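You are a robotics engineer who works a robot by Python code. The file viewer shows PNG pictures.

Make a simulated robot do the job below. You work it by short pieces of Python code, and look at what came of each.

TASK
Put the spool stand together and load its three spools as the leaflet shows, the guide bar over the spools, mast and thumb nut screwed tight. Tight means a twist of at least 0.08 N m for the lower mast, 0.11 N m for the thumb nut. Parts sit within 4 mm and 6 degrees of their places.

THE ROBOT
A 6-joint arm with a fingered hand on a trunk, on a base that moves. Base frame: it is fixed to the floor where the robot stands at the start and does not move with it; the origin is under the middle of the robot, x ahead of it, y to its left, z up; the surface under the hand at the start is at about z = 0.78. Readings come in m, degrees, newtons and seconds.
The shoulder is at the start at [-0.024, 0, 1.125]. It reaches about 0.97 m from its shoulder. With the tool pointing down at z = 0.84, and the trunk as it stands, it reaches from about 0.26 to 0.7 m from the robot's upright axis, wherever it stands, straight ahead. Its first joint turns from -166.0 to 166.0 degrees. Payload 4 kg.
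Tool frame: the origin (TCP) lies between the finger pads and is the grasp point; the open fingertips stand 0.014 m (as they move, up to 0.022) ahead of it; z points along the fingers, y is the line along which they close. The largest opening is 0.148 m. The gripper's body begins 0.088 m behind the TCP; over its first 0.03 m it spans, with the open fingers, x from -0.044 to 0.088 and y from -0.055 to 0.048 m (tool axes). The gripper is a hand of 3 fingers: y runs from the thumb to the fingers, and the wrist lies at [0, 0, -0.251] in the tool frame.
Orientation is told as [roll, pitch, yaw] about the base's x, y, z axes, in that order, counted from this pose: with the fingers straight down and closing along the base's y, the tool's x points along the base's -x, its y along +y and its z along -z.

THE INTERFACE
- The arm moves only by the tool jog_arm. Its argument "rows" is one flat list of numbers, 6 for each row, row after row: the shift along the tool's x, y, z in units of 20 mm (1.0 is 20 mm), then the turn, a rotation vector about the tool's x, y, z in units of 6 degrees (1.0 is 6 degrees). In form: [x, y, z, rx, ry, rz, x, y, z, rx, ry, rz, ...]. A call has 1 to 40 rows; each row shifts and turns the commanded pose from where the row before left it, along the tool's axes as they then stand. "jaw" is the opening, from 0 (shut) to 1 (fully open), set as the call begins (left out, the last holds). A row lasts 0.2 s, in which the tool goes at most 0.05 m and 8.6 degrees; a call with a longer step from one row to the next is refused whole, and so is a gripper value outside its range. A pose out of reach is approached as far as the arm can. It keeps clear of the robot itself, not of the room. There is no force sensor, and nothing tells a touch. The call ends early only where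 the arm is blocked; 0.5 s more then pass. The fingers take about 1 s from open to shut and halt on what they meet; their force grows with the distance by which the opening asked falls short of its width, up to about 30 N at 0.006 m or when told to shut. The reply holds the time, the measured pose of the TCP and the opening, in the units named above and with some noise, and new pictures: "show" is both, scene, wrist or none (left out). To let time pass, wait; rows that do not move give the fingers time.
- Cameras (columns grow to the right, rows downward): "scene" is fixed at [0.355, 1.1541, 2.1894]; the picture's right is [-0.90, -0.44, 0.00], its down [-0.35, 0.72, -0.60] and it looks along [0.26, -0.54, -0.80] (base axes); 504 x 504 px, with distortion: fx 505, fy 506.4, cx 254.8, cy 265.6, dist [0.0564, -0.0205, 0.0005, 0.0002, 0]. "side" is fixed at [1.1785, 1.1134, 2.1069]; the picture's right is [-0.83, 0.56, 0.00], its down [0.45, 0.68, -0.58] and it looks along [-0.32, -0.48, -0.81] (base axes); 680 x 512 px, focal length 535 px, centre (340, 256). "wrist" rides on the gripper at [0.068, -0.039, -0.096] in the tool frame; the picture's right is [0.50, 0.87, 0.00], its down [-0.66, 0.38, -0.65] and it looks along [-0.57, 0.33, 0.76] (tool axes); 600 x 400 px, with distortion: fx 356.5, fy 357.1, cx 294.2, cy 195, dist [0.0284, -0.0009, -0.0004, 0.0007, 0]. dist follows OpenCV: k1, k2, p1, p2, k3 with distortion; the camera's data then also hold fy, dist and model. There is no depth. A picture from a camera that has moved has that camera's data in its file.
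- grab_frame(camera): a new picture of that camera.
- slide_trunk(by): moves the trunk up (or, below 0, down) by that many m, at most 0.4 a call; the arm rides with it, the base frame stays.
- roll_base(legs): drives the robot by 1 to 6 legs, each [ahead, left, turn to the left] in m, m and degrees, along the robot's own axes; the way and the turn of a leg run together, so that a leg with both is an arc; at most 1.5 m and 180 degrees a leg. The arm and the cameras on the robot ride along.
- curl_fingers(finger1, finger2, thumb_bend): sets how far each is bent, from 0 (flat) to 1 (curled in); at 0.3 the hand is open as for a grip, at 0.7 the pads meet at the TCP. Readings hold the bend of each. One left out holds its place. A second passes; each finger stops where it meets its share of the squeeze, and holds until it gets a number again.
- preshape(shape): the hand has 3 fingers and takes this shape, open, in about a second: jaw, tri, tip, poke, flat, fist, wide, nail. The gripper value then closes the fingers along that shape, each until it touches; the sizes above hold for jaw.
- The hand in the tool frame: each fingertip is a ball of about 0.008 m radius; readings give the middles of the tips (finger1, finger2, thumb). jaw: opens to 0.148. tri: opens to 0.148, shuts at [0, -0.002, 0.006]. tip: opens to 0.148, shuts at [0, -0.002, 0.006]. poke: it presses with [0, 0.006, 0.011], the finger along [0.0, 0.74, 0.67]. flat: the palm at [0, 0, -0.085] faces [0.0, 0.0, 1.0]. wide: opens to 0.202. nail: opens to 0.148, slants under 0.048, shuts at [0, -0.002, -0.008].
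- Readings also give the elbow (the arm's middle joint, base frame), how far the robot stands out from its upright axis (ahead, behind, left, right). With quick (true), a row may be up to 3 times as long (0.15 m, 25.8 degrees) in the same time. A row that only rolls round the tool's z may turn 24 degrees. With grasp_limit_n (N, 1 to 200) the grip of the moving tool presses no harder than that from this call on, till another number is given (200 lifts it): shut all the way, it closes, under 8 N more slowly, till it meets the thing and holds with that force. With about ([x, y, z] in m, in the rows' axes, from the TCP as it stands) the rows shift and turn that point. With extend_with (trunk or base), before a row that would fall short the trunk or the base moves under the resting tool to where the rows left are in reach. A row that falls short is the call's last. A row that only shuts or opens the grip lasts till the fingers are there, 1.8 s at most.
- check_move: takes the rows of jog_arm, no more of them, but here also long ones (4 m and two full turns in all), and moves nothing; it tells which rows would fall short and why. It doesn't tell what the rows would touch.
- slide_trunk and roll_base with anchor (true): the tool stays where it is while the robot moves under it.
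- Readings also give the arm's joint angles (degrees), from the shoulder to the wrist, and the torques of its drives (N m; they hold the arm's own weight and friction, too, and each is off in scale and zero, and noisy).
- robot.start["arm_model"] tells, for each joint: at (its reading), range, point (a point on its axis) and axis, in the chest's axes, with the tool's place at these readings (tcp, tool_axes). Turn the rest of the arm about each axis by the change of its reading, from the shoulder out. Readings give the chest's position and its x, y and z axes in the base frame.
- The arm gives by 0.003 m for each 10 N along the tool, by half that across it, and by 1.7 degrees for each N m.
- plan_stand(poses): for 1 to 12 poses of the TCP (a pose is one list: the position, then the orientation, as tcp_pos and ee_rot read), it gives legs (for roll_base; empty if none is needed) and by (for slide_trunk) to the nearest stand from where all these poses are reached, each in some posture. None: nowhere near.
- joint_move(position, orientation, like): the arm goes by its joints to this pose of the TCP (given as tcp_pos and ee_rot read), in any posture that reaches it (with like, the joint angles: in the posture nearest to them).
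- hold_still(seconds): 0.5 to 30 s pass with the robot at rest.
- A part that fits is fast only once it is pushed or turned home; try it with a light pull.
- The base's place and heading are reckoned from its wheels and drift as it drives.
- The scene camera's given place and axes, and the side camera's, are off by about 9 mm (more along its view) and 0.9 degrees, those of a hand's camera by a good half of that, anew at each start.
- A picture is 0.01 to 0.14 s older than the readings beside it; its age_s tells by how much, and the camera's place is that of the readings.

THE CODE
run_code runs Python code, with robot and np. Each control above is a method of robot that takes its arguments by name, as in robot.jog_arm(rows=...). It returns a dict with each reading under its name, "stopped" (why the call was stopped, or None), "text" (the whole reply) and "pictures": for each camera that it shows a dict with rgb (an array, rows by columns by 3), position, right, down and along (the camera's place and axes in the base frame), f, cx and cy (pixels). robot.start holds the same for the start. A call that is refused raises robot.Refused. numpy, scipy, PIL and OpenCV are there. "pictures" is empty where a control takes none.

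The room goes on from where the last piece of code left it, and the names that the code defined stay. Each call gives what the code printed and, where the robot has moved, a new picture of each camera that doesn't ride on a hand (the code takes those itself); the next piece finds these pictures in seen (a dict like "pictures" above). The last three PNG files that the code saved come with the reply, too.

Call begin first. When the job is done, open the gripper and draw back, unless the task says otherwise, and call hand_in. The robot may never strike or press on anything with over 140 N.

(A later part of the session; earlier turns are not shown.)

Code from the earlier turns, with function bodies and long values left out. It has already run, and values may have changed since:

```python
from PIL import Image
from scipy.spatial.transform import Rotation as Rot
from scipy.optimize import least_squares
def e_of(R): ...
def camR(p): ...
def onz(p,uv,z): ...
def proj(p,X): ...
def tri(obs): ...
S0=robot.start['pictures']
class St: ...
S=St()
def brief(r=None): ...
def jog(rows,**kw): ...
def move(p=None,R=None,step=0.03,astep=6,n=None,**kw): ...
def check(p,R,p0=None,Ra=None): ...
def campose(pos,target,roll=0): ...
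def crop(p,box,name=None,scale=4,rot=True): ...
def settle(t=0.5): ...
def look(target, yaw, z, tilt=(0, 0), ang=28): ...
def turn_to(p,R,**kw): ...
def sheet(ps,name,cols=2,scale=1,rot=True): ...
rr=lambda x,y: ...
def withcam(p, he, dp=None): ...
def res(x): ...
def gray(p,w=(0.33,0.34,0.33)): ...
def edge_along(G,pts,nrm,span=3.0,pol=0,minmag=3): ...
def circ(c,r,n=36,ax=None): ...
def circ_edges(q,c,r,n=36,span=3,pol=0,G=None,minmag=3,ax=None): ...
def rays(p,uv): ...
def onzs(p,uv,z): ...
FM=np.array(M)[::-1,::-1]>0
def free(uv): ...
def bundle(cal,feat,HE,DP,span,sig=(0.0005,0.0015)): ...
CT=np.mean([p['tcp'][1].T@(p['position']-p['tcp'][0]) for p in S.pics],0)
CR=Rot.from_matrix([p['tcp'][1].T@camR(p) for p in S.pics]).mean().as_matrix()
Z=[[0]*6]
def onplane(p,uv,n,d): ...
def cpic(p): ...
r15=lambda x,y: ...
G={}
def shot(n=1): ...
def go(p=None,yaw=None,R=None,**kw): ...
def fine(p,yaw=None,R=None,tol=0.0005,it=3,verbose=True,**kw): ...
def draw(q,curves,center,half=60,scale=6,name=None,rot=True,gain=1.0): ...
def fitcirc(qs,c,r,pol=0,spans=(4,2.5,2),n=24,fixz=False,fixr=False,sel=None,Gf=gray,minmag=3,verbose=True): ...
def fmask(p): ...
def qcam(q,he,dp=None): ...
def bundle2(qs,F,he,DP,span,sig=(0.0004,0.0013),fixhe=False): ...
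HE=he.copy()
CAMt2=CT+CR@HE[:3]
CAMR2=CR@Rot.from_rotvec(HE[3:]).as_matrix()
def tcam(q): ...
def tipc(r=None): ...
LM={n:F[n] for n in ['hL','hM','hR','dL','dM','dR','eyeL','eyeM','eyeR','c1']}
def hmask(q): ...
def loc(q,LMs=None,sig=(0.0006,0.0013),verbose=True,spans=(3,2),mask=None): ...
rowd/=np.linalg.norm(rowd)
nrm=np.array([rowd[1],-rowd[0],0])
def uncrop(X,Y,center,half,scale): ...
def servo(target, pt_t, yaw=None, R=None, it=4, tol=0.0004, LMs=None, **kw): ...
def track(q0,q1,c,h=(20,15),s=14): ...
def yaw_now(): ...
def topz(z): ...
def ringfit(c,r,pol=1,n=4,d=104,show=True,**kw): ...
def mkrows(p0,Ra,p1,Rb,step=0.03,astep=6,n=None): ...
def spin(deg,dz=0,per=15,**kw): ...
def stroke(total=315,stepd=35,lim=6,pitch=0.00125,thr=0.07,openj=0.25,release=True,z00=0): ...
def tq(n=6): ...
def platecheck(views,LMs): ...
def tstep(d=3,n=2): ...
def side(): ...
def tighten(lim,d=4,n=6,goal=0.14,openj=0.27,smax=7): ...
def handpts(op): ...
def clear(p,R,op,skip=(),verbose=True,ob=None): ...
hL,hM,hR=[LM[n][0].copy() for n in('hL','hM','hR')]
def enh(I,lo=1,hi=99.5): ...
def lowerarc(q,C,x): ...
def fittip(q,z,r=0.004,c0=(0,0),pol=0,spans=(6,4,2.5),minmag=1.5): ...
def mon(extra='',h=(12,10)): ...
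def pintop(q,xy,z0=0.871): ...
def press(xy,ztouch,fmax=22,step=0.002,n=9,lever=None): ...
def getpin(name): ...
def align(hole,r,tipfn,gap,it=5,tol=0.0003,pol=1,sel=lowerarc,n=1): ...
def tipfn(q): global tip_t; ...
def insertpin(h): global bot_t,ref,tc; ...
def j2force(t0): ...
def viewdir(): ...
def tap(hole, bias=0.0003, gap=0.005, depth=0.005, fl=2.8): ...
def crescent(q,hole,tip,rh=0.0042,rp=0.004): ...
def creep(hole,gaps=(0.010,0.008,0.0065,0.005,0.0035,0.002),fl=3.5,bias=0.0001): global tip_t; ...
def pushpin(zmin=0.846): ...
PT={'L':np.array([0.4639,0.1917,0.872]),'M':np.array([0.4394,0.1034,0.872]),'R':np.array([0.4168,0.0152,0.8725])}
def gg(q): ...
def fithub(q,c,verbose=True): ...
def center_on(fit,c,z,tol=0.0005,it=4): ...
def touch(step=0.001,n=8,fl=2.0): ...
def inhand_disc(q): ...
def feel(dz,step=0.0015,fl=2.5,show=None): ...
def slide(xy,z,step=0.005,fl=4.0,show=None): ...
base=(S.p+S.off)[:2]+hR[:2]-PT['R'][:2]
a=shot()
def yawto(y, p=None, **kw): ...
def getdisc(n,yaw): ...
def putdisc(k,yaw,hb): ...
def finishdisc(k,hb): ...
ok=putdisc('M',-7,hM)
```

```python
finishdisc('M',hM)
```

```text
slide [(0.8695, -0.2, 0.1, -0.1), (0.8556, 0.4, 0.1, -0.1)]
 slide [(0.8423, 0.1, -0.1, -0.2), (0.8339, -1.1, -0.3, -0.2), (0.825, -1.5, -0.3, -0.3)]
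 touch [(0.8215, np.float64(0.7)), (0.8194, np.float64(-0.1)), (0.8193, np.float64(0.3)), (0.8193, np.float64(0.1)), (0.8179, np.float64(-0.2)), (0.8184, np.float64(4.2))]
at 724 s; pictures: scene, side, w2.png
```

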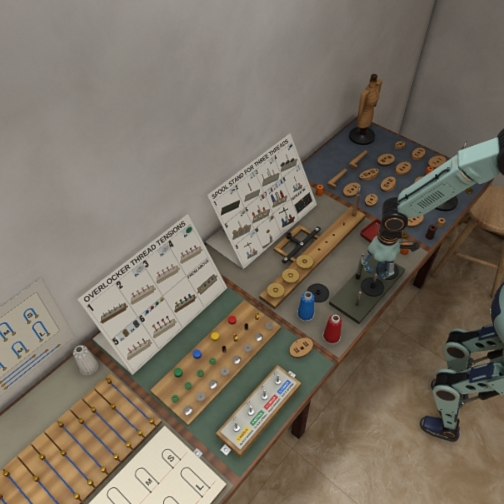

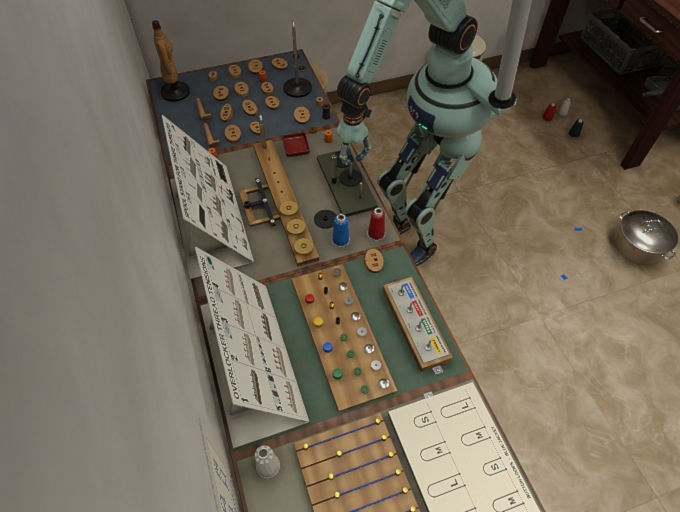

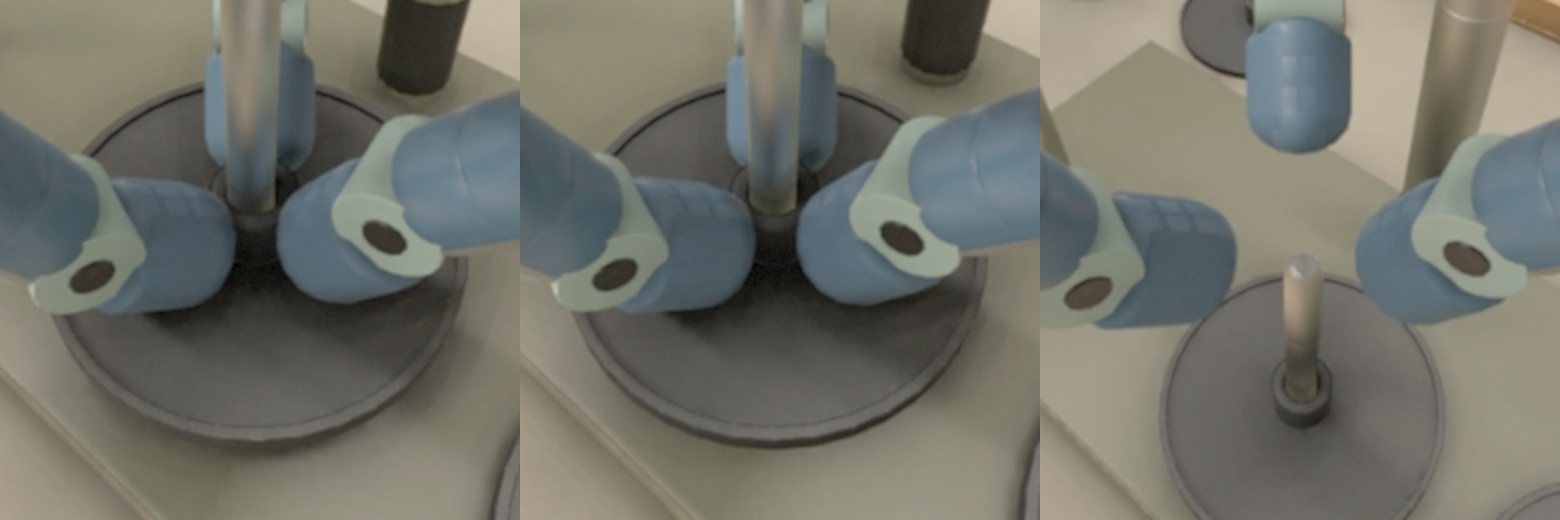

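```python
getdisc('dL',-7)
assert 0.010<S.last['opening']<0.016
ok=putdisc('L',-60,hL)
if ok: finishdisc('L',hL)
```

```text
circle [0.5978 0.191  0.795  0.0047] rms px 0.19 n 32
 err [-1.  -1.8 -1.5]
 err [ 0.  -0.2  1.1]
bore grey 0.0
 touch [(0.8011, np.float64(0.5)), (0.8005, np.float64(0.1)), (0.7989, np.float64(0.5)), (0.7982, np.float64(0.0)), (0.798, np.float64(3.3))]
0.0132 [0.5982, 0.1937, 0.7979]
0.0132 [[0.0114, 0.0062, 0.0053], [-0.0116, 0.0079, 0.0045], [0.0004, -0.0129, 0.0042]]
 hub [-1.1  0.7  3.5] tips [-0.6  0.4]
  loc ['eyeL'] [-0.09 -0.22 -0.04] [-0.    0.01 -0.02] rms 0.25
 err mm [ 0.12 -0.68  0.53]
  loc ['eyeL'] [-0.04  0.15 -0.19] [0.01 0.02 0.01] rms 0.27
 err mm [-0.22  0.34 -0.7 ]
 feel [(0.8917, -0.5), (0.8899, 0.1), (0.8894, -0.1), (0.8886, -0.5), (0.887, 0.1), (0.8847, -0.4), (0.8824, -0.3), (0.8838, 0.1), (0.8816, 0.1), (0.8796, -0.5), (0.8774, -0.1), (0.876, -0.1), (0.8749, -1.2), (0.8731, -0.3)]
True
 slide [(0.8689, -0.6, 0.0, -0.0), (0.8547, -1.4, 0.2, -0.1)]
 slide [(0.8414, -0.3, 0.1, -0.1), (0.8341, 1.1, -0.8, 0.0), (0.8257, -0.2, -0.2, -0.0)]
 touch [(0.8225, np.float64(0.6)), (0.8225, np.float64(0.0)), (0.8204, np.float64(1.4)), (0.8198, np.float64(1.5)), (0.8194, np.float64(1.1)), (0.8175, np.float64(4.4))]
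at 772 s; pictures: scene, side, w.png, w2.png
```

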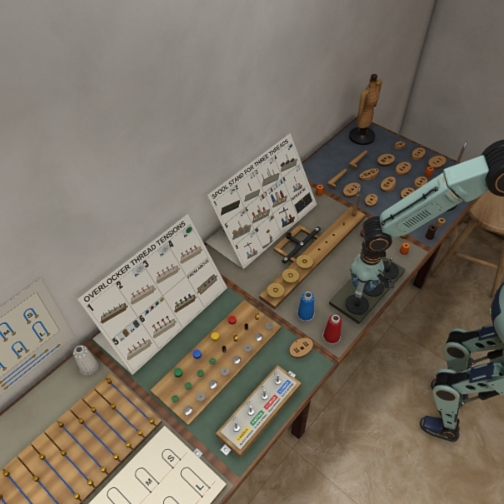

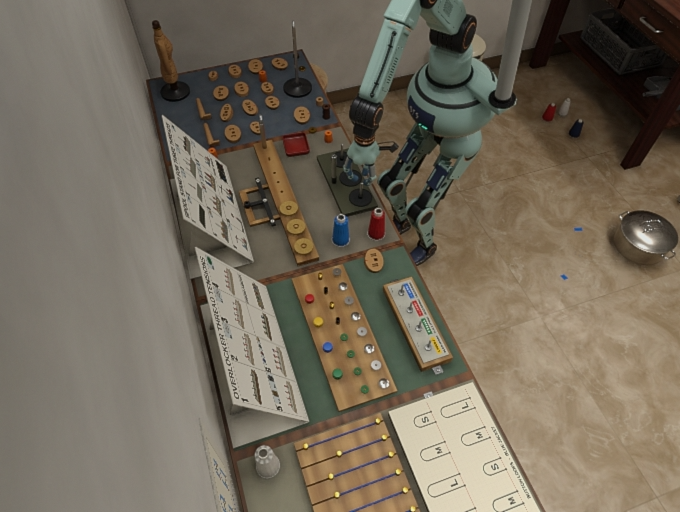

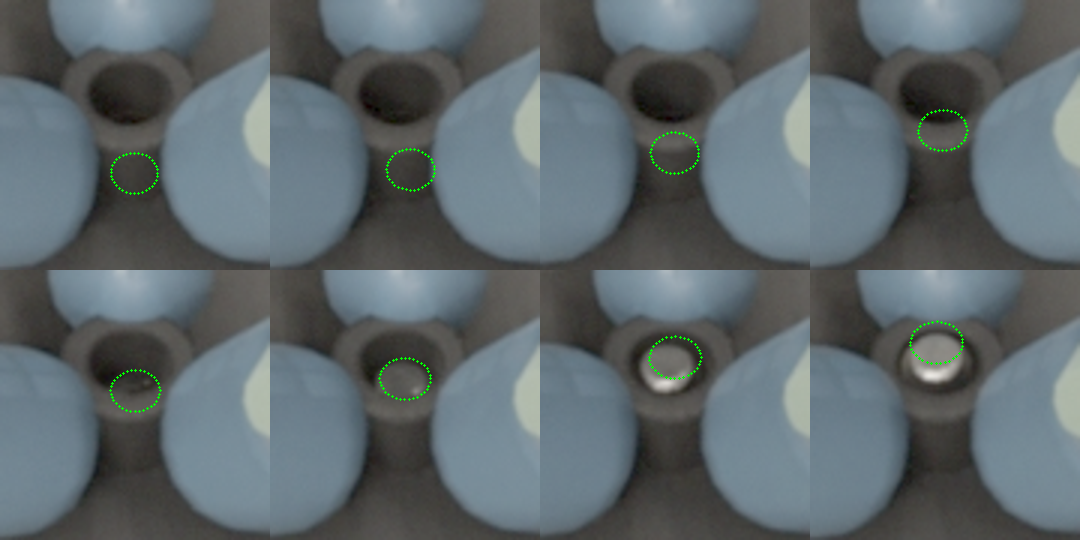

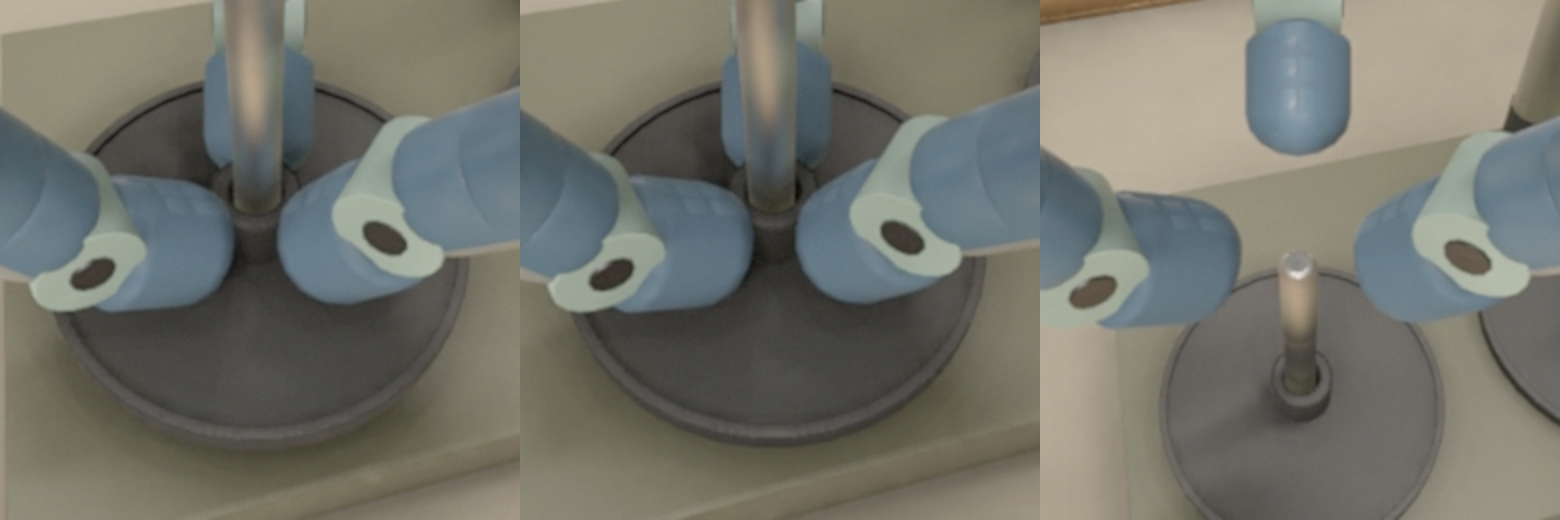

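```python
go(np.r_[(S.p+S.off)[:2],0.99],step=0.02)
for n,p in [('fR',(0.683,0.108,0.815)),('fM',(0.7045,0.186,0.815)),('fL',(0.726,0.264,0.815)),('bar',(0.76,0.02,0.81)),('c2',(0.7716,-0.26,0.805)),('c3',(0.41,-0.524,0.805))]:
    print(n,check(p,(0,0,-45)).split('\n')[0]); print('   ',robot.plan_stand(poses=[list(p)+[0,0,-45],list(p[:2])+[0.95,0,0,-45]])['text'])
r=robot.plan_stand(poses=[[0.726,0.264,0.815,0,0,-45],[0.726,0.264,0.93,0,0,-45],[0.76,0.02,0.81,0,0,-45],[0.415,0.014,0.81,0,0,-45],[0.4966,0.0875,1.1,0,0,-45],[0.7716,-0.26,0.805,0,0,-45]]);print(r['text'])
print(tri([(S0['scene'],(81,350)),(S0['side'],(265,452))]))
sheet([Image.fromarray(S0['scene']['rgb'][310:400,30:150]).resize((600,450),Image.BICUBIC),Image.fromarray(S0['side']['rgb'][415:505,210:330]).resize((600,450),Image.BICUBIC)],'w.png')
```

```text
fR every row is in reach
    legs: [[0.15, 0.0, 0.0]]
by: 0.0
fM would fall short: row 6 (row 6: the arm is stretched; short by 0.035 m and 2.0 degrees; no clear posture reaches the last pose from here; it does with the base 0.1 m ahead and 0.0 to the left; it does with the tool turned by [21.0, -21.0, 0.0] degrees about the base axes; with extend_with the robot looks for a place from which the rows are in reach)
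    legs: [[0.225, 0.0, 0.0]]
by: 0.0
fL would fall short: row 6, 7 (row 6: the arm is stretched; short by 0.035 m and 2.0 degrees; no clear posture reaches the last pose from here; it does with the base 0.2 m ahead and 0.0 to the left; with extend_with the robot looks for a place from which the rows are in reach)
    legs: [[0.225, 0.075, 0.0]]
by: 0.0
bar would fall short: row 7, 8 (row 7: the arm is stretched; short by 0.031 m and 1.0 degrees; no clear posture reaches the last pose from here; it does with the base 0.2 m ahead and 0.0 to the left; it does with the tool turned by [0.0, -30.0, 0.0] degrees about the base axes; with extend_with the robot looks for a place from which the rows are in reach)
    legs: [[0.225, 0.0, 0.0]]
by: 0.0
c2 would fall short: row 9, 10, 11, 12 (row 9: the arm is stretched; short by 0.013 m and 0.0 degrees; no clear posture reaches the last pose from here; it does with the base 0.2 m ahead and 0.0 to the left; with extend_with the robot looks for a place from which the rows are in reach)
    legs: [[0.3, -0.15, 0.0]]
by: -0.2
c3 every row is in reach
    legs: [[0.075, -0.075, 0.0]]
by: 0.0
legs: [[0.15, 0.0, 0.0], [0.0, 0.0, 60.0]]
by: 0.0
(array([1.1278, 0.7328, 0.8398]), [0.0048, 0.0048])
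at 774 s; pictures: scene, side, w.png
```

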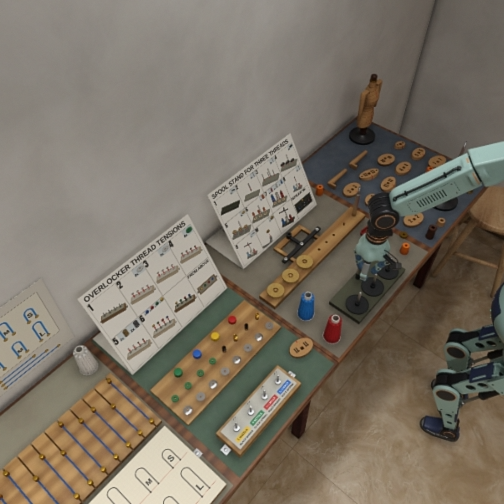

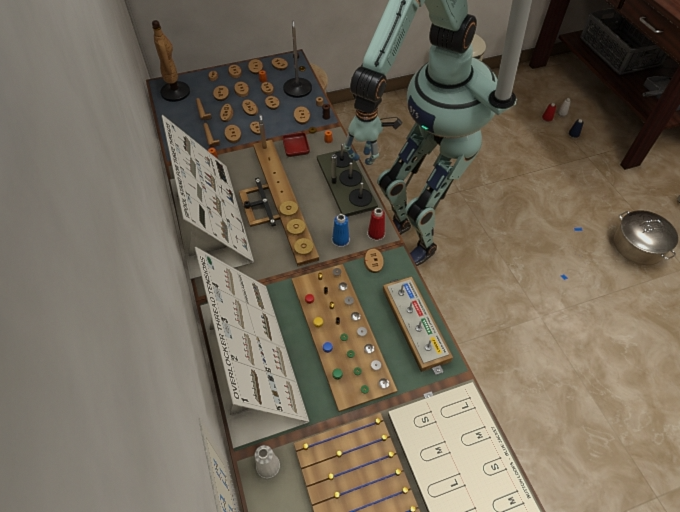

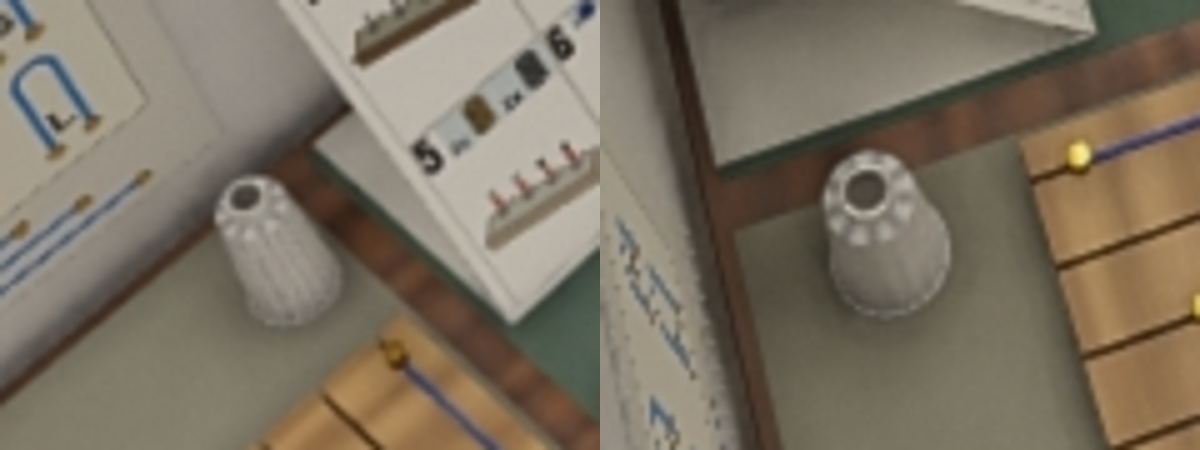

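```python
jog(Z*2,jaw=1)
views=[]
for c,t in [((0.40,0.42,1.12),(0.15,0.0,0.72)),((0.30,0.45,1.10),(0.22,0.0,0.70))]:
    p,R=campose(c,t); print(p,e_of(R),check(p,R).split('\n')[0]); views.append((p,R))
yawto(-150,(0.38,0.30,1.05))
qs=[]
for p,R in views:
    go(p,R=R); settle(); brief(); qs.append(shot())
sheet(qs,'w.png',scale=1.5)
Image.fromarray(S0['side']['rgb'][20:280,330:540]).resize((840,1040),Image.BICUBIC).save('w2.png')
```

```text
[0.3505 0.3384 1.0377] [   4.9436   -8.4374 -151.1934] every row is in reach
[0.283  0.3589 1.0146] [   3.977    -6.8021 -130.3831] every row is in reach
t 779.6 p [0.351, 0.3375, 1.0391] e [5.1, -8.4, -151.1] op 0.1477 q [-45.2, 26.0, 0.0, 88.5, -8.4, 69.9, 109.6] stop None
t 781.2 p [0.2833, 0.3604, 1.015] e [4.3, -6.8, -130.2] op 0.1477 q [-53.6, 22.7, 0.0, 99.8, -11.3, 60.7, 100.0] stop None
at 781 s; pictures: scene, side, w.png, w2.png
```

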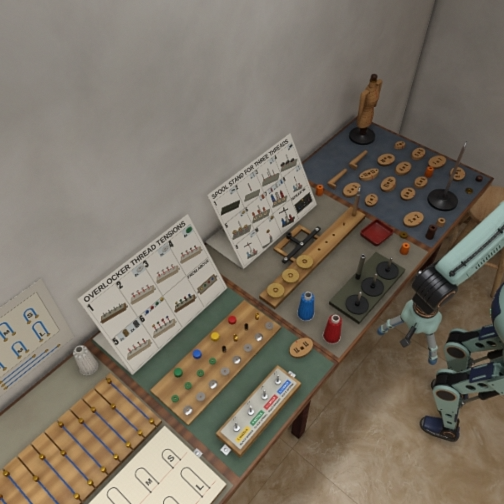

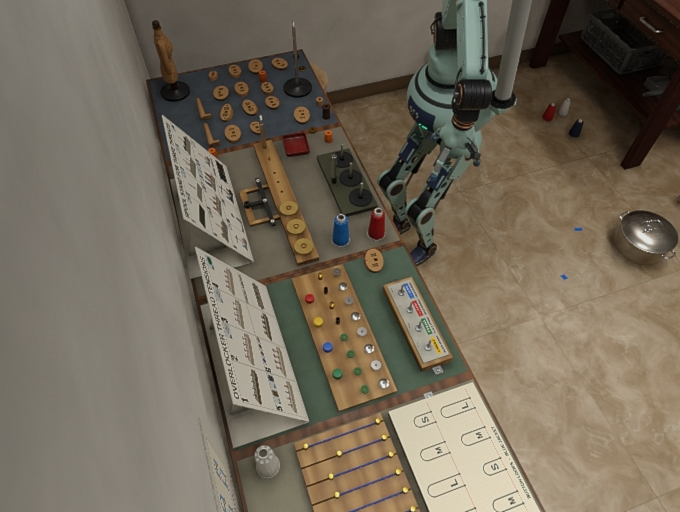

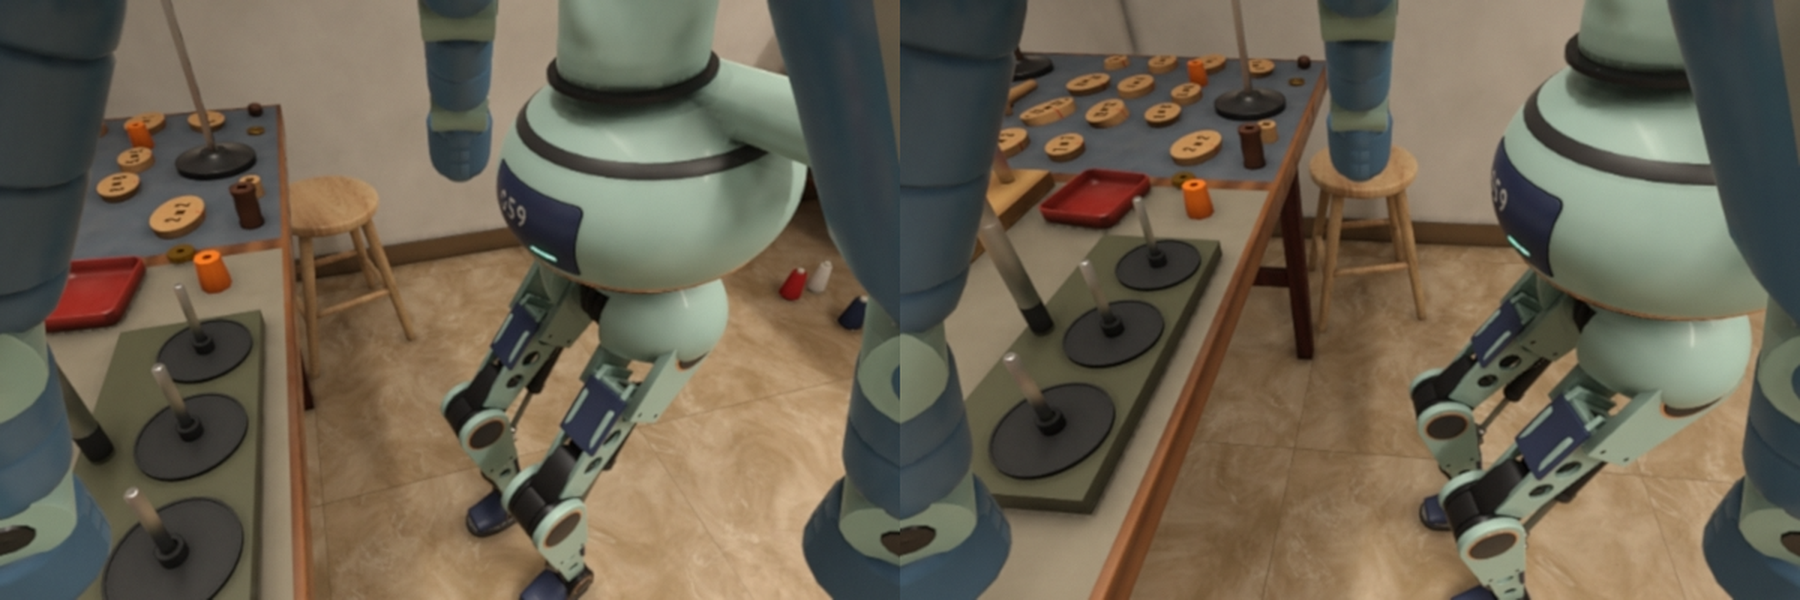

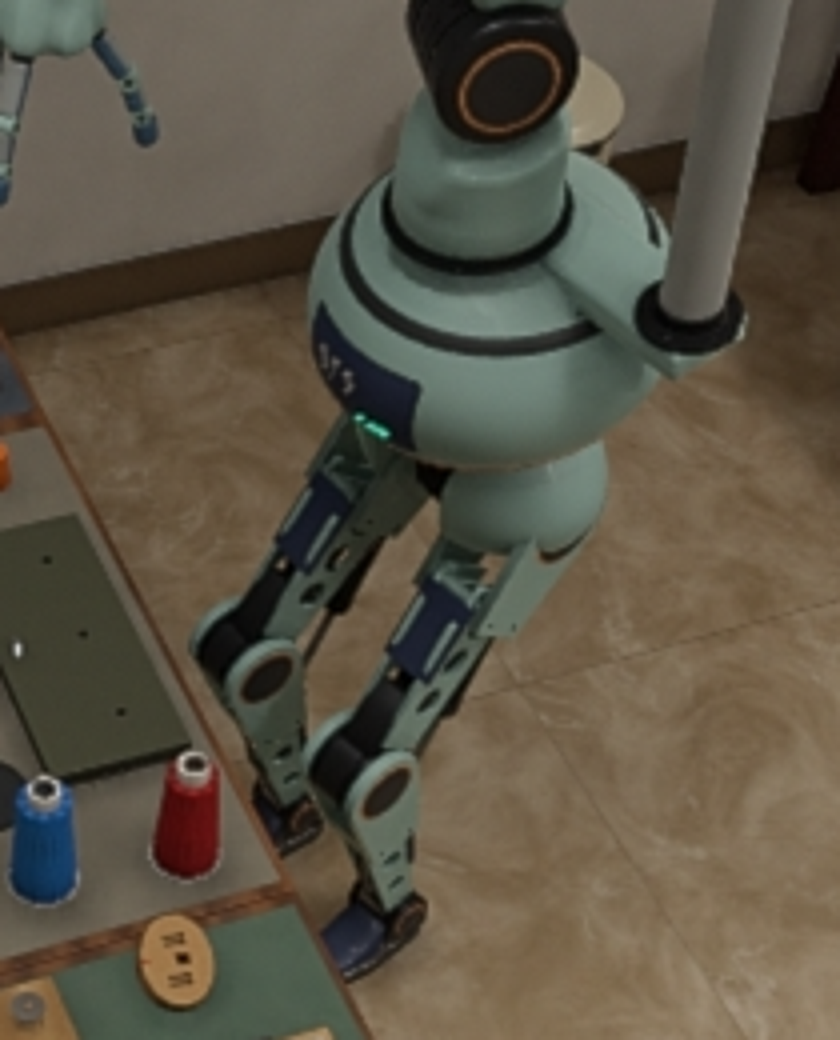

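```python
a,b=qs
for n,u,v in [('belly led',(543,253),(1519,244)),('L knee cap',(565,525),(1499,545)),('R knee cap',(485,432),(1449,424)),('tableleg foot',(309,406),(1305,356)),('tablecorner',(280,104),(1326,59)),('stool top',(328,203),(1363,170)),('stoolfoot',(410,338),(1421,317))]:
    X,e=tri([(a,r15(*u)),(b,r15(*v))]); print(n,X.round(3),e,'n',round(X@nrm,3),'row',round(X@rowd,3))
print('belly front',onplane(b,r15(1492,190),np.array([0,1.,0]),0.0),onplane(b,r15(1492,190),np.array([0,1.,0]),-0.04))
print('L knee front',onplane(b,r15(1442,500),np.array([0,1.,0]),0.09),'toe',onz(a,r15(467,525),0.03))
for u in[(300,500),(285,200)]: X=onz(a,r15(*u),0.78); print('edge',X,X@nrm)
for u in[(1105,580),(1283,180)]: X=onz(b,r15(*u),0.78); print('edge',X,X@nrm)
X=onz(S0['scene'],(297,437),-0.04);print('left leg foot',X,X@nrm,X@rowd); X=onz(S0['scene'],(420,286),-0.04);print('right leg foot',X,X@nrm,X@rowd)
X=onz(S0['scene'],(306,402),0.0);
for n,p in [('fL',(0.726,0.264)),('hub',(0.784,0.014)),('c2',(0.7716,-0.26)),('c3',(0.41,-0.524)),('hR',hR[:2]),('hL',hL[:2]),('white',(1.13,0.76)),('c1',G['c1'][:2]),('nut',G['nut'][:2])]: print(n,round(np.dot(p,nrm[:2]),3),round(np.dot(p,rowd[:2]),3))
```

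```text
belly led [0.068 0.034 0.796] [0.0013, 0.0013] n 0.056 row 0.051
L knee cap [0.052 0.132 0.36 ] [0.0004, 0.0004] n 0.015 row 0.141
R knee cap [ 0.059 -0.079  0.352] [0.0016, 0.0016] n 0.077 row -0.061
tableleg foot [ 0.281 -0.516  0.109] [0.0002, 0.0002] n 0.407 row -0.425
tablecorner [ 0.188 -0.551  0.809] [0.0007, 0.0007] n 0.326 row -0.482
stool top [ 0.093 -0.719  0.511] [0.0036, 0.0036] n 0.278 row -0.669
stoolfoot [-0.08  -0.706  0.015] [0.0015, 0.0015] n 0.108 row -0.703
belly front [0.09   0.     0.8413] [ 0.0715 -0.04    0.8179]
L knee front [0.1272 0.09   0.4264] toe [ 0.084  -0.0961  0.03  ]
edge [0.3883 0.1784 0.78  ] 0.32785526636265766
edge [ 0.2709 -0.2619  0.78  ] 0.3301045032434752
edge [0.4201 0.2889 0.78  ] 0.32956026968207935
edge [ 0.29   -0.1769  0.78  ] 0.32625017775623566
left leg foot [ 0.5145  0.3988 -0.04  ] 0.3917963995867754 0.5198931510716875
right leg foot [ 0.236  -0.6287 -0.04  ] 0.39267449452995234 -0.5447111692766232
fL 0.631 0.445
hub 0.753 0.219
c2 0.813 -0.048
c3 0.533 -0.398
hR 0.397 0.122
hL 0.397 0.306
white 0.891 1.03
c1 0.402 -0.006
nut 0.443 -0.071
at 781 s; pictures: none, as the robot has not moved
```

```python
go((0.38,0.25,1.03),-135); S.yaw=-135
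qs=[]
for p,yaw in [((0.45,0.20,1.0),-130),((0.36,0.10,1.0),-45),((0.40,0.02,1.0),30)]:
    yawto(yaw,p); settle(); qs.append(shot(2))
def nothand(q,C,x):
    u=np.clip(proj(q,C).astype(int),0,[599,399]); return ~hmask(q)[u[:,1],u[:,0]]
F2={k:[v[0].copy(),v[1],v[2]] for k,v in LM.items()}
for k,h in zip(('DL','DM','DR'),(hL,hM,hR)): F2[k]=[np.r_[h[:2],0.8032],0.0386,1]
for q in qs: q['mask']=FM
D=np.zeros((3,6))
for sp in(3,2): _,F2,D,s=bundle2(qs,F2,HE,D,sp,fixhe=True)
for k in F2: print(k,F2[k][0],round(F2[k][1],4),(LM[k][0] if k in LM else ''))
sh=np.array([0.131,-0.015,0])
for n,p in [('fL',(0.726,0.264,0.815)),('fL up',(0.726,0.264,0.95)),('bar',(0.77,0.02,0.80)),('c2',(0.7716,-0.26,0.805)),('c2 up',(0.7716,-0.26,0.9)),('c3',(0.41,-0.524,0.805)),('c1',(0.3877,-0.1114,0.805)),('hR',(0.4154,0.0138,0.815)),('hR up',(0.4154,0.0138,1.0)),('nut',(0.409,-0.185,0.79)),('top',(0.4966,0.0875,1.12))]:
    print(n,check(np.array(p)-sh,(0,0,-45)).split('\n')[0][:200])
```

```text
sd [0. 0. 0. 0. 0. 0.] 11
sd [0. 0. 0. 0. 0. 0.] 11
eyeL [0.75   0.1181 0.8022] 0.0056 [0.75   0.1181 0.8022]
eyeM [0.7264 0.029  0.8025] 0.0056 [0.7264 0.029  0.8025]
eyeR [ 0.7028 -0.06    0.8024] 0.0055 [ 0.7028 -0.06    0.8024]
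c1 [ 0.3878 -0.1112  0.8163] 0.0042 [ 0.3877 -0.1114  0.8165]
mast [0.4965 0.0877 0.9208] 0.0041 [0.4966 0.0875 0.9208]
DL [0.463  0.1923 0.8027] 0.0387 
DM [0.4394 0.1025 0.8027] 0.0386 
DR [0.4147 0.0142 0.803 ] 0.0387 
fL every row is in reach
fL up every row is in reach
bar every row is in reach
c2 every row is in reach
c2 up every row is in reach
c3 every row is in reach
c1 every row is in reach
hR every row is in reach
hR up every row is in reach
nut every row is in reach
top every row is in reach
at 790 s; pictures: scene, side
```

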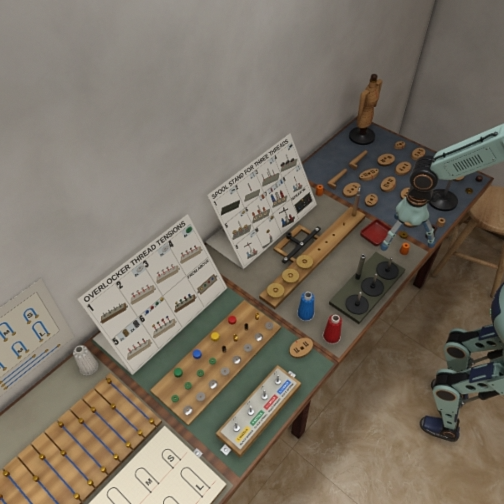

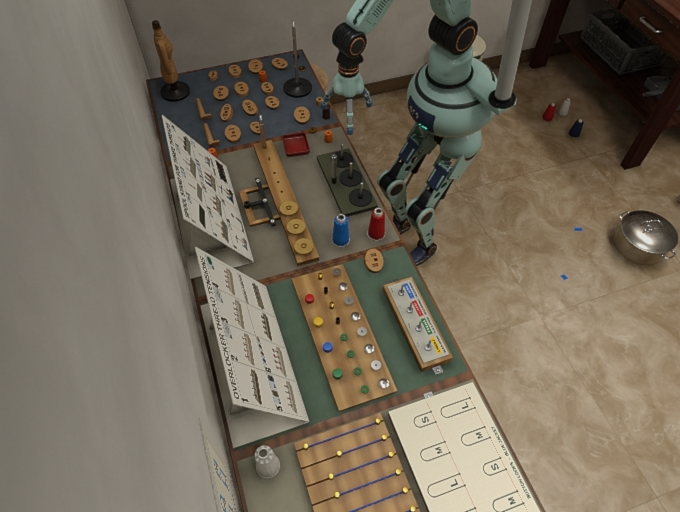

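```python
for k in('DL','DM','DR'): LM[k]=F2[k]
S.TR=np.eye(3); S.Tt=np.zeros(3)     # model = TR @ reported + Tt
def cpic(p):
    Rg=camR(p)@CR.T; pg=p['position']-Rg@CT
    pt,Rt=p['tcp']; R=Rot.from_matrix([Rg,Rt]).mean().as_matrix(); P=(pg+pt)/2
    P=S.TR@P+S.Tt; R=S.TR@R
    q=dict(p); q['position']=P+R@CAMt2; q['right'],q['down'],q['along']=(R@CAMR2).T; q['P']=P;q['R']=R; return q
def resync():
    settle(); q=shot(); S.p=q['P'].copy(); S.R=q['R'].copy(); S.off=np.zeros(3)
def drive(legs):
    b0=np.array(S.last['robot x, y, heading']); r=robot.roll_base(legs=legs); S.last=r; print(r['stopped'],r['robot x, y, heading'],r['tcp_pos'],r['ee_rot'])
    b1=np.array(r['robot x, y, heading']); dR=Rot.from_euler('z',b1[2]-b0[2],degrees=True).as_matrix()
    pr=S.TR.T@(S.p-S.Tt); pr=dR@(pr-np.r_[b0[:2],0])+np.r_[b1[:2],0]; S.p=S.TR@pr+S.Tt; S.R=dR@S.R; S.yaw+=b1[2]-b0[2]; return r
def applyT(x):
    c=np.array([0.5,0.05,0]); dR=Rot.from_euler('z',x[3]).as_matrix(); return dR,c+x[:3]-dR@c
def register(qs,LMs,spans=(14,8,4,2.5,2),x0=np.zeros(4)):
    x=np.array(x0,float); D=np.zeros((len(qs),6))
    def cam(q,x,d):
        dR,t=applyT(x); o=dict(q); o['P']=dR@q['P']+t; o['R']=dR@q['R']; return qcam(o,HE,d)
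    for sp in spans:
        obs=[]
        for i,q in enumerate(qs):
            Q=cam(q,x,D[i]); Gq=gray(q); mk=hmask(q)
            for n,(c,r,pol) in LMs.items():
                if (c-Q['position'])@Q['along']<0.05 or (r<0.01 and sp>4): continue
                N=20 if r<0.01 else 40; e,nr,ok=circ_edges(Q,c,r,N,sp,pol=pol,G=Gq,minmag=4)
                u=np.clip(np.round(e).astype(int),0,[599,399]); ok&=~mk[u[:,1],u[:,0]]
                if ok.sum()>N*0.6: obs.append((i,n,circ(c,r,N),e,nr,ok))
        def res(y):
            Dd=y[4:].reshape(-1,6); Q=[cam(q,y[:4],Dd[i]) for i,q in enumerate(qs)]
            return np.concatenate([np.sum((proj(Q[i],C)-e)*nr,1)[ok]/0.8 for i,n,C,e,nr,ok in obs]+[(Dd/np.r_[[0.0004]*3,[0.0013]*3]).ravel()*2,[y[2]/0.001]])
        f=least_squares(res,np.r_[x,D.ravel()],x_scale=0.001,loss='soft_l1'); x=f.x[:4]; D=f.x[4:].reshape(-1,6)
    print('reg mm',(x[:3]*1000).round(1),'deg',round(np.degrees(x[3]),2),'rms',round(f.fun.std()*0.8,2),[(o[0],o[1]) for o in obs])
    return x,[cam(q,x,D[i]) for i,q in enumerate(qs)]
def commit(x):
    dR,t=applyT(x); S.TR=dR@S.TR; S.Tt=dR@S.Tt+t; S.p=dR@S.p+t; S.R=dR@S.R
yawto(-45,(0.36,0.08,1.05)); settle()
drive([[0.131,-0.015,0]])
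qs=[]
for p,yaw in [((0.43,0.08,1.02),-45),((0.47,0.18,1.01),-125),((0.44,0.02,1.01),25)]:
    yawto(yaw,p); settle(); qs.append(shot(2))
x,qq=register(qs,LM)
sheet([draw(q,[circ(LM[n][0],LM[n][1]) for n in LM],(300,200),(300,200),1) for q in qq],'w.png')
```

```text
None [0.1378, -0.0133, 0.2] [0.4955, 0.0661, 1.0483] [-0.1, 0.3, -44.9]
reg mm [-0.7 -0.2  0.1] deg -0.01 rms 0.38 [(0, 'eyeL'), (0, 'eyeM'), (0, 'eyeR'), (0, 'mast'), (1, 'eyeR'), (1, 'c1'), (1, 'mast'), (1, 'DM'), (1, 'DR'), (2, 'eyeL'), (2, 'eyeM'), (2, 'mast'), (2, 'DL'), (2, 'DM')]
at 805 s; pictures: scene, side, w.png
```

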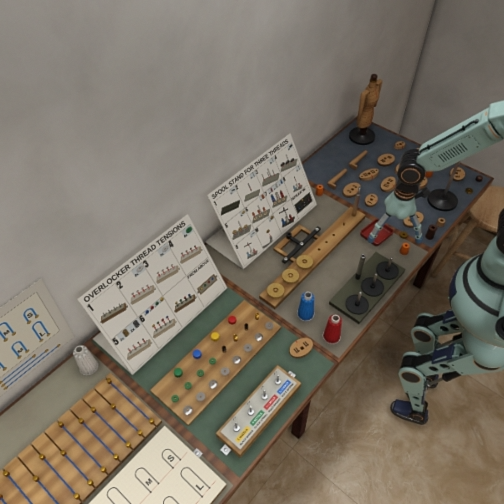

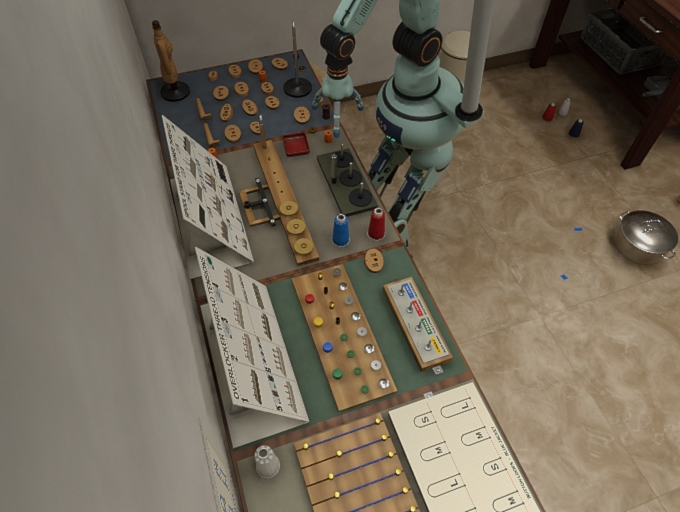

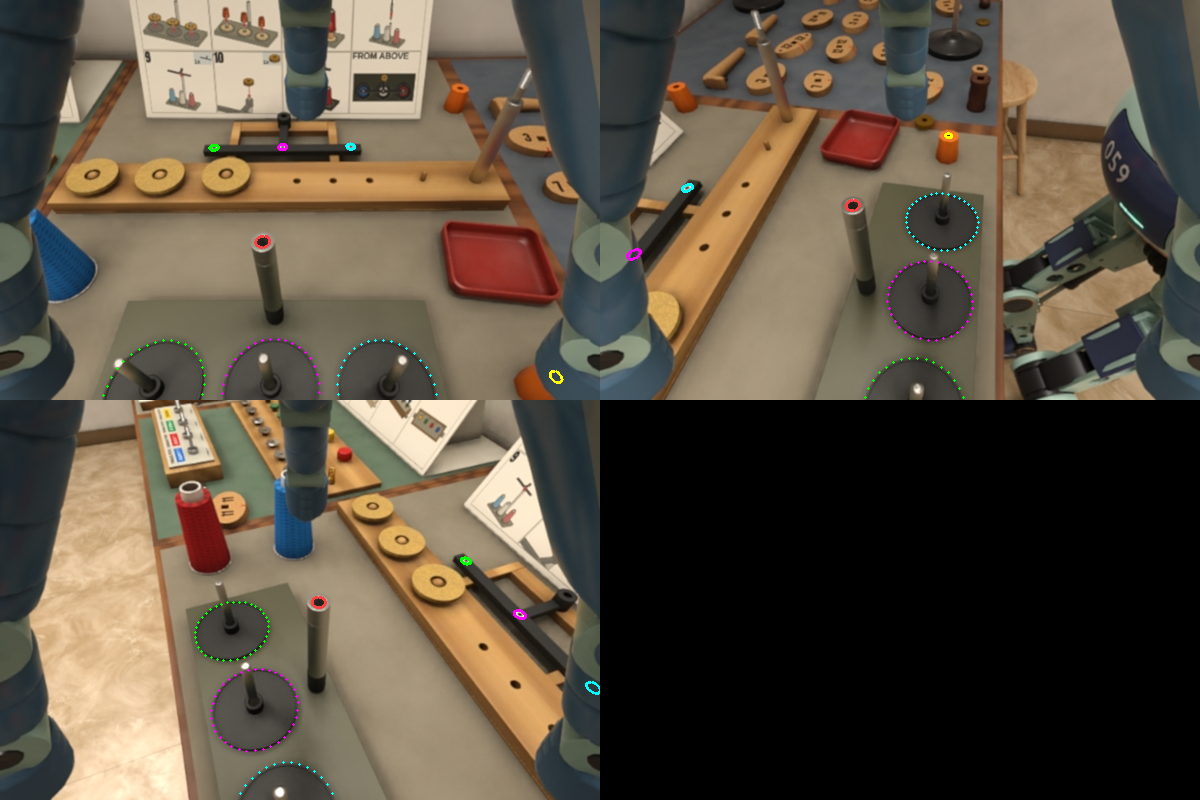

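```python
commit(x); S.off=np.mean([q['P']-(applyT(x)[0]@q['cmd'][0]+applyT(x)[1]) for q in qq],0); print(S.off)
def yel(q): 
    a=q['rgb'].astype(float); return a[...,1]*1.0-0.55*a[...,0]+0.2*a[...,2]
fR=G['fR'].copy(); fs=[]
yawto(-15,np.r_[fR[:2],1.0],jaw=0.55); go(np.r_[fR[:2],0.86],step=0.02); settle(); fs.append(loc(shot(3)))
yawto(-135); settle(); fs.append(loc(shot(3))); yawto(-15)
sheet([draw(k,[circ(np.r_[fR[:2],0.814],0.029,60),circ(np.r_[fR[:2],0.814],0.0095),circ(np.r_[fR[:2],0.808],0.029,60)],(294,80),(90,80),4) for k in fs],'w.png')
```

```text
[-0.0028 -0.0038  0.0032]
  loc ['eyeL'] [-0.48 -0.37 -0.23] [-0.    0.01 -0.  ] rms 0.13
  loc ['eyeL', 'eyeM', 'eyeR'] [-0.4   0.51 -0.41] [ 0.04 -0.    0.02] rms 0.35
at 817 s; pictures: scene, side, w.png
```

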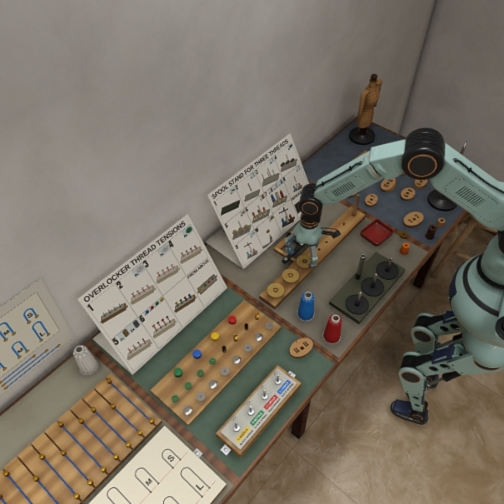

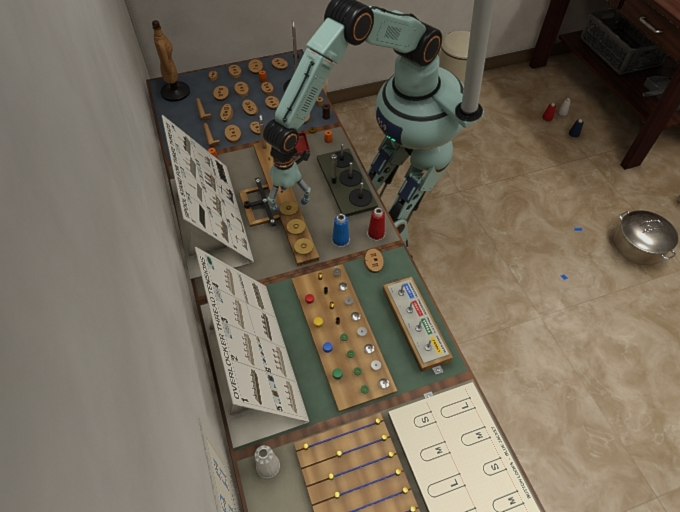

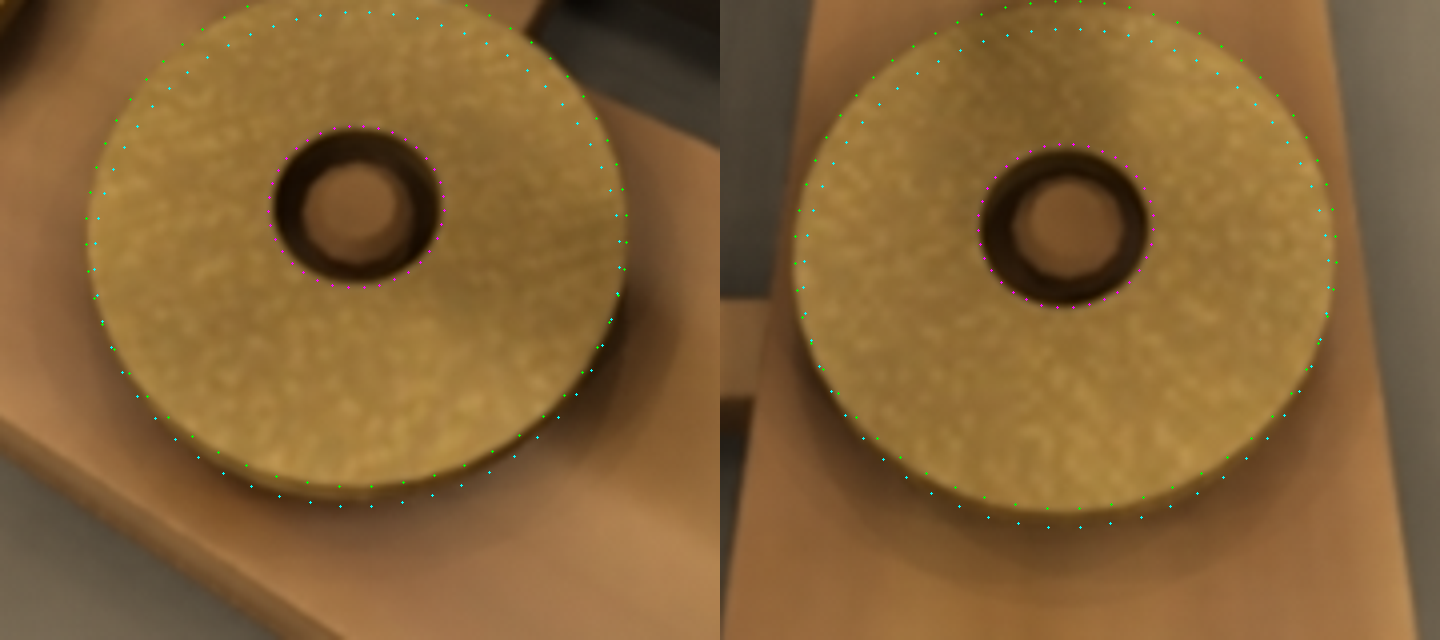

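```python
x=fitcirc(fs,np.r_[fR[:2],0.8135],0.0091,pol=1,n=36); FZ=x[2]; FRH=x[3]
def fitfelt(q,c,verbose=False): return fitcirc([q],c,FRH,pol=1,spans=(6,4,2.5,2),n=36,fixz=True,fixr=True,minmag=4,verbose=verbose)[:3]
def getfelt(c,yaw=-15):
    c=np.r_[c[:2],FZ]
    if np.linalg.norm((S.p+S.off)[:2]-c[:2])>0.01:
        go(np.r_[(S.p+S.off)[:2],0.985],step=0.02); yawto(yaw,np.r_[c[:2],0.985],jaw=0.49)
    go(np.r_[c[:2],0.85],step=0.02,jaw=0.49); settle(); q=shot(2); h=fitfelt(q,c,True); draw(q,[circ(h,FRH)],(294,130),(130,120),2,'w.png')
    assert np.linalg.norm(h[:2]-c[:2])<0.004
    q,h=center_on(fitfelt,h,0.835); u=proj(q,circ(h,0.0078,12)).round().astype(int); v=np.median(gray(q)[u[:,1],u[:,0]]); print('ring grey',v); assert v<45
    go(np.r_[(S.p+S.off)[:2],FZ+0.0042],step=0.005); settle(); a=shot(); print('z',a['P'][2])
    if abs(a['P'][2]-FZ-0.0042)>0.0008: move(S.p-[0,0,a['P'][2]-FZ-0.0042]); settle(); a=shot(); print('z',a['P'][2])
    jog(Z*5,jaw=0,grasp_limit_n=5); settle(); b=shot(); print(S.last['opening'],S.last['fingertips'])
    move(S.p+[0,0,0.018],step=0.003); settle(); c=shot();print(S.last['opening'],S.last['fingertips'])
    sheet([draw(k,[],(294,150),(140,130),2) for k in (a,b,c)],'w.png',cols=3); return b['P'][2]-FZ
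zt=getfelt(x[:3]); print(zt)
```

```text
circle [0.6834 0.1081 0.8136 0.0091] rms px 0.09 n 72
  circle [0.684  0.1083 0.8136 0.0091] rms px 0.07 n 36
 err [-1.  -0.3 -0.4]
 err [ 0.7 -0.3 -0.9]
 err [ 0.7 -0.3 -0.9]
 err [-0.1 -0.6 -0.2]
ring grey 20.34
z 0.8185672780116489
0.0537 [[0.0296, 0.0176, 0.0057], [-0.0303, 0.0182, 0.0057], [0.0002, -0.0335, 0.0064]]
0.0537 [[0.0296, 0.0176, 0.0057], [-0.0303, 0.0182, 0.0057], [0.0002, -0.0335, 0.0064]]
0.004966775191618367
at 828 s; pictures: scene, side, w.png
```

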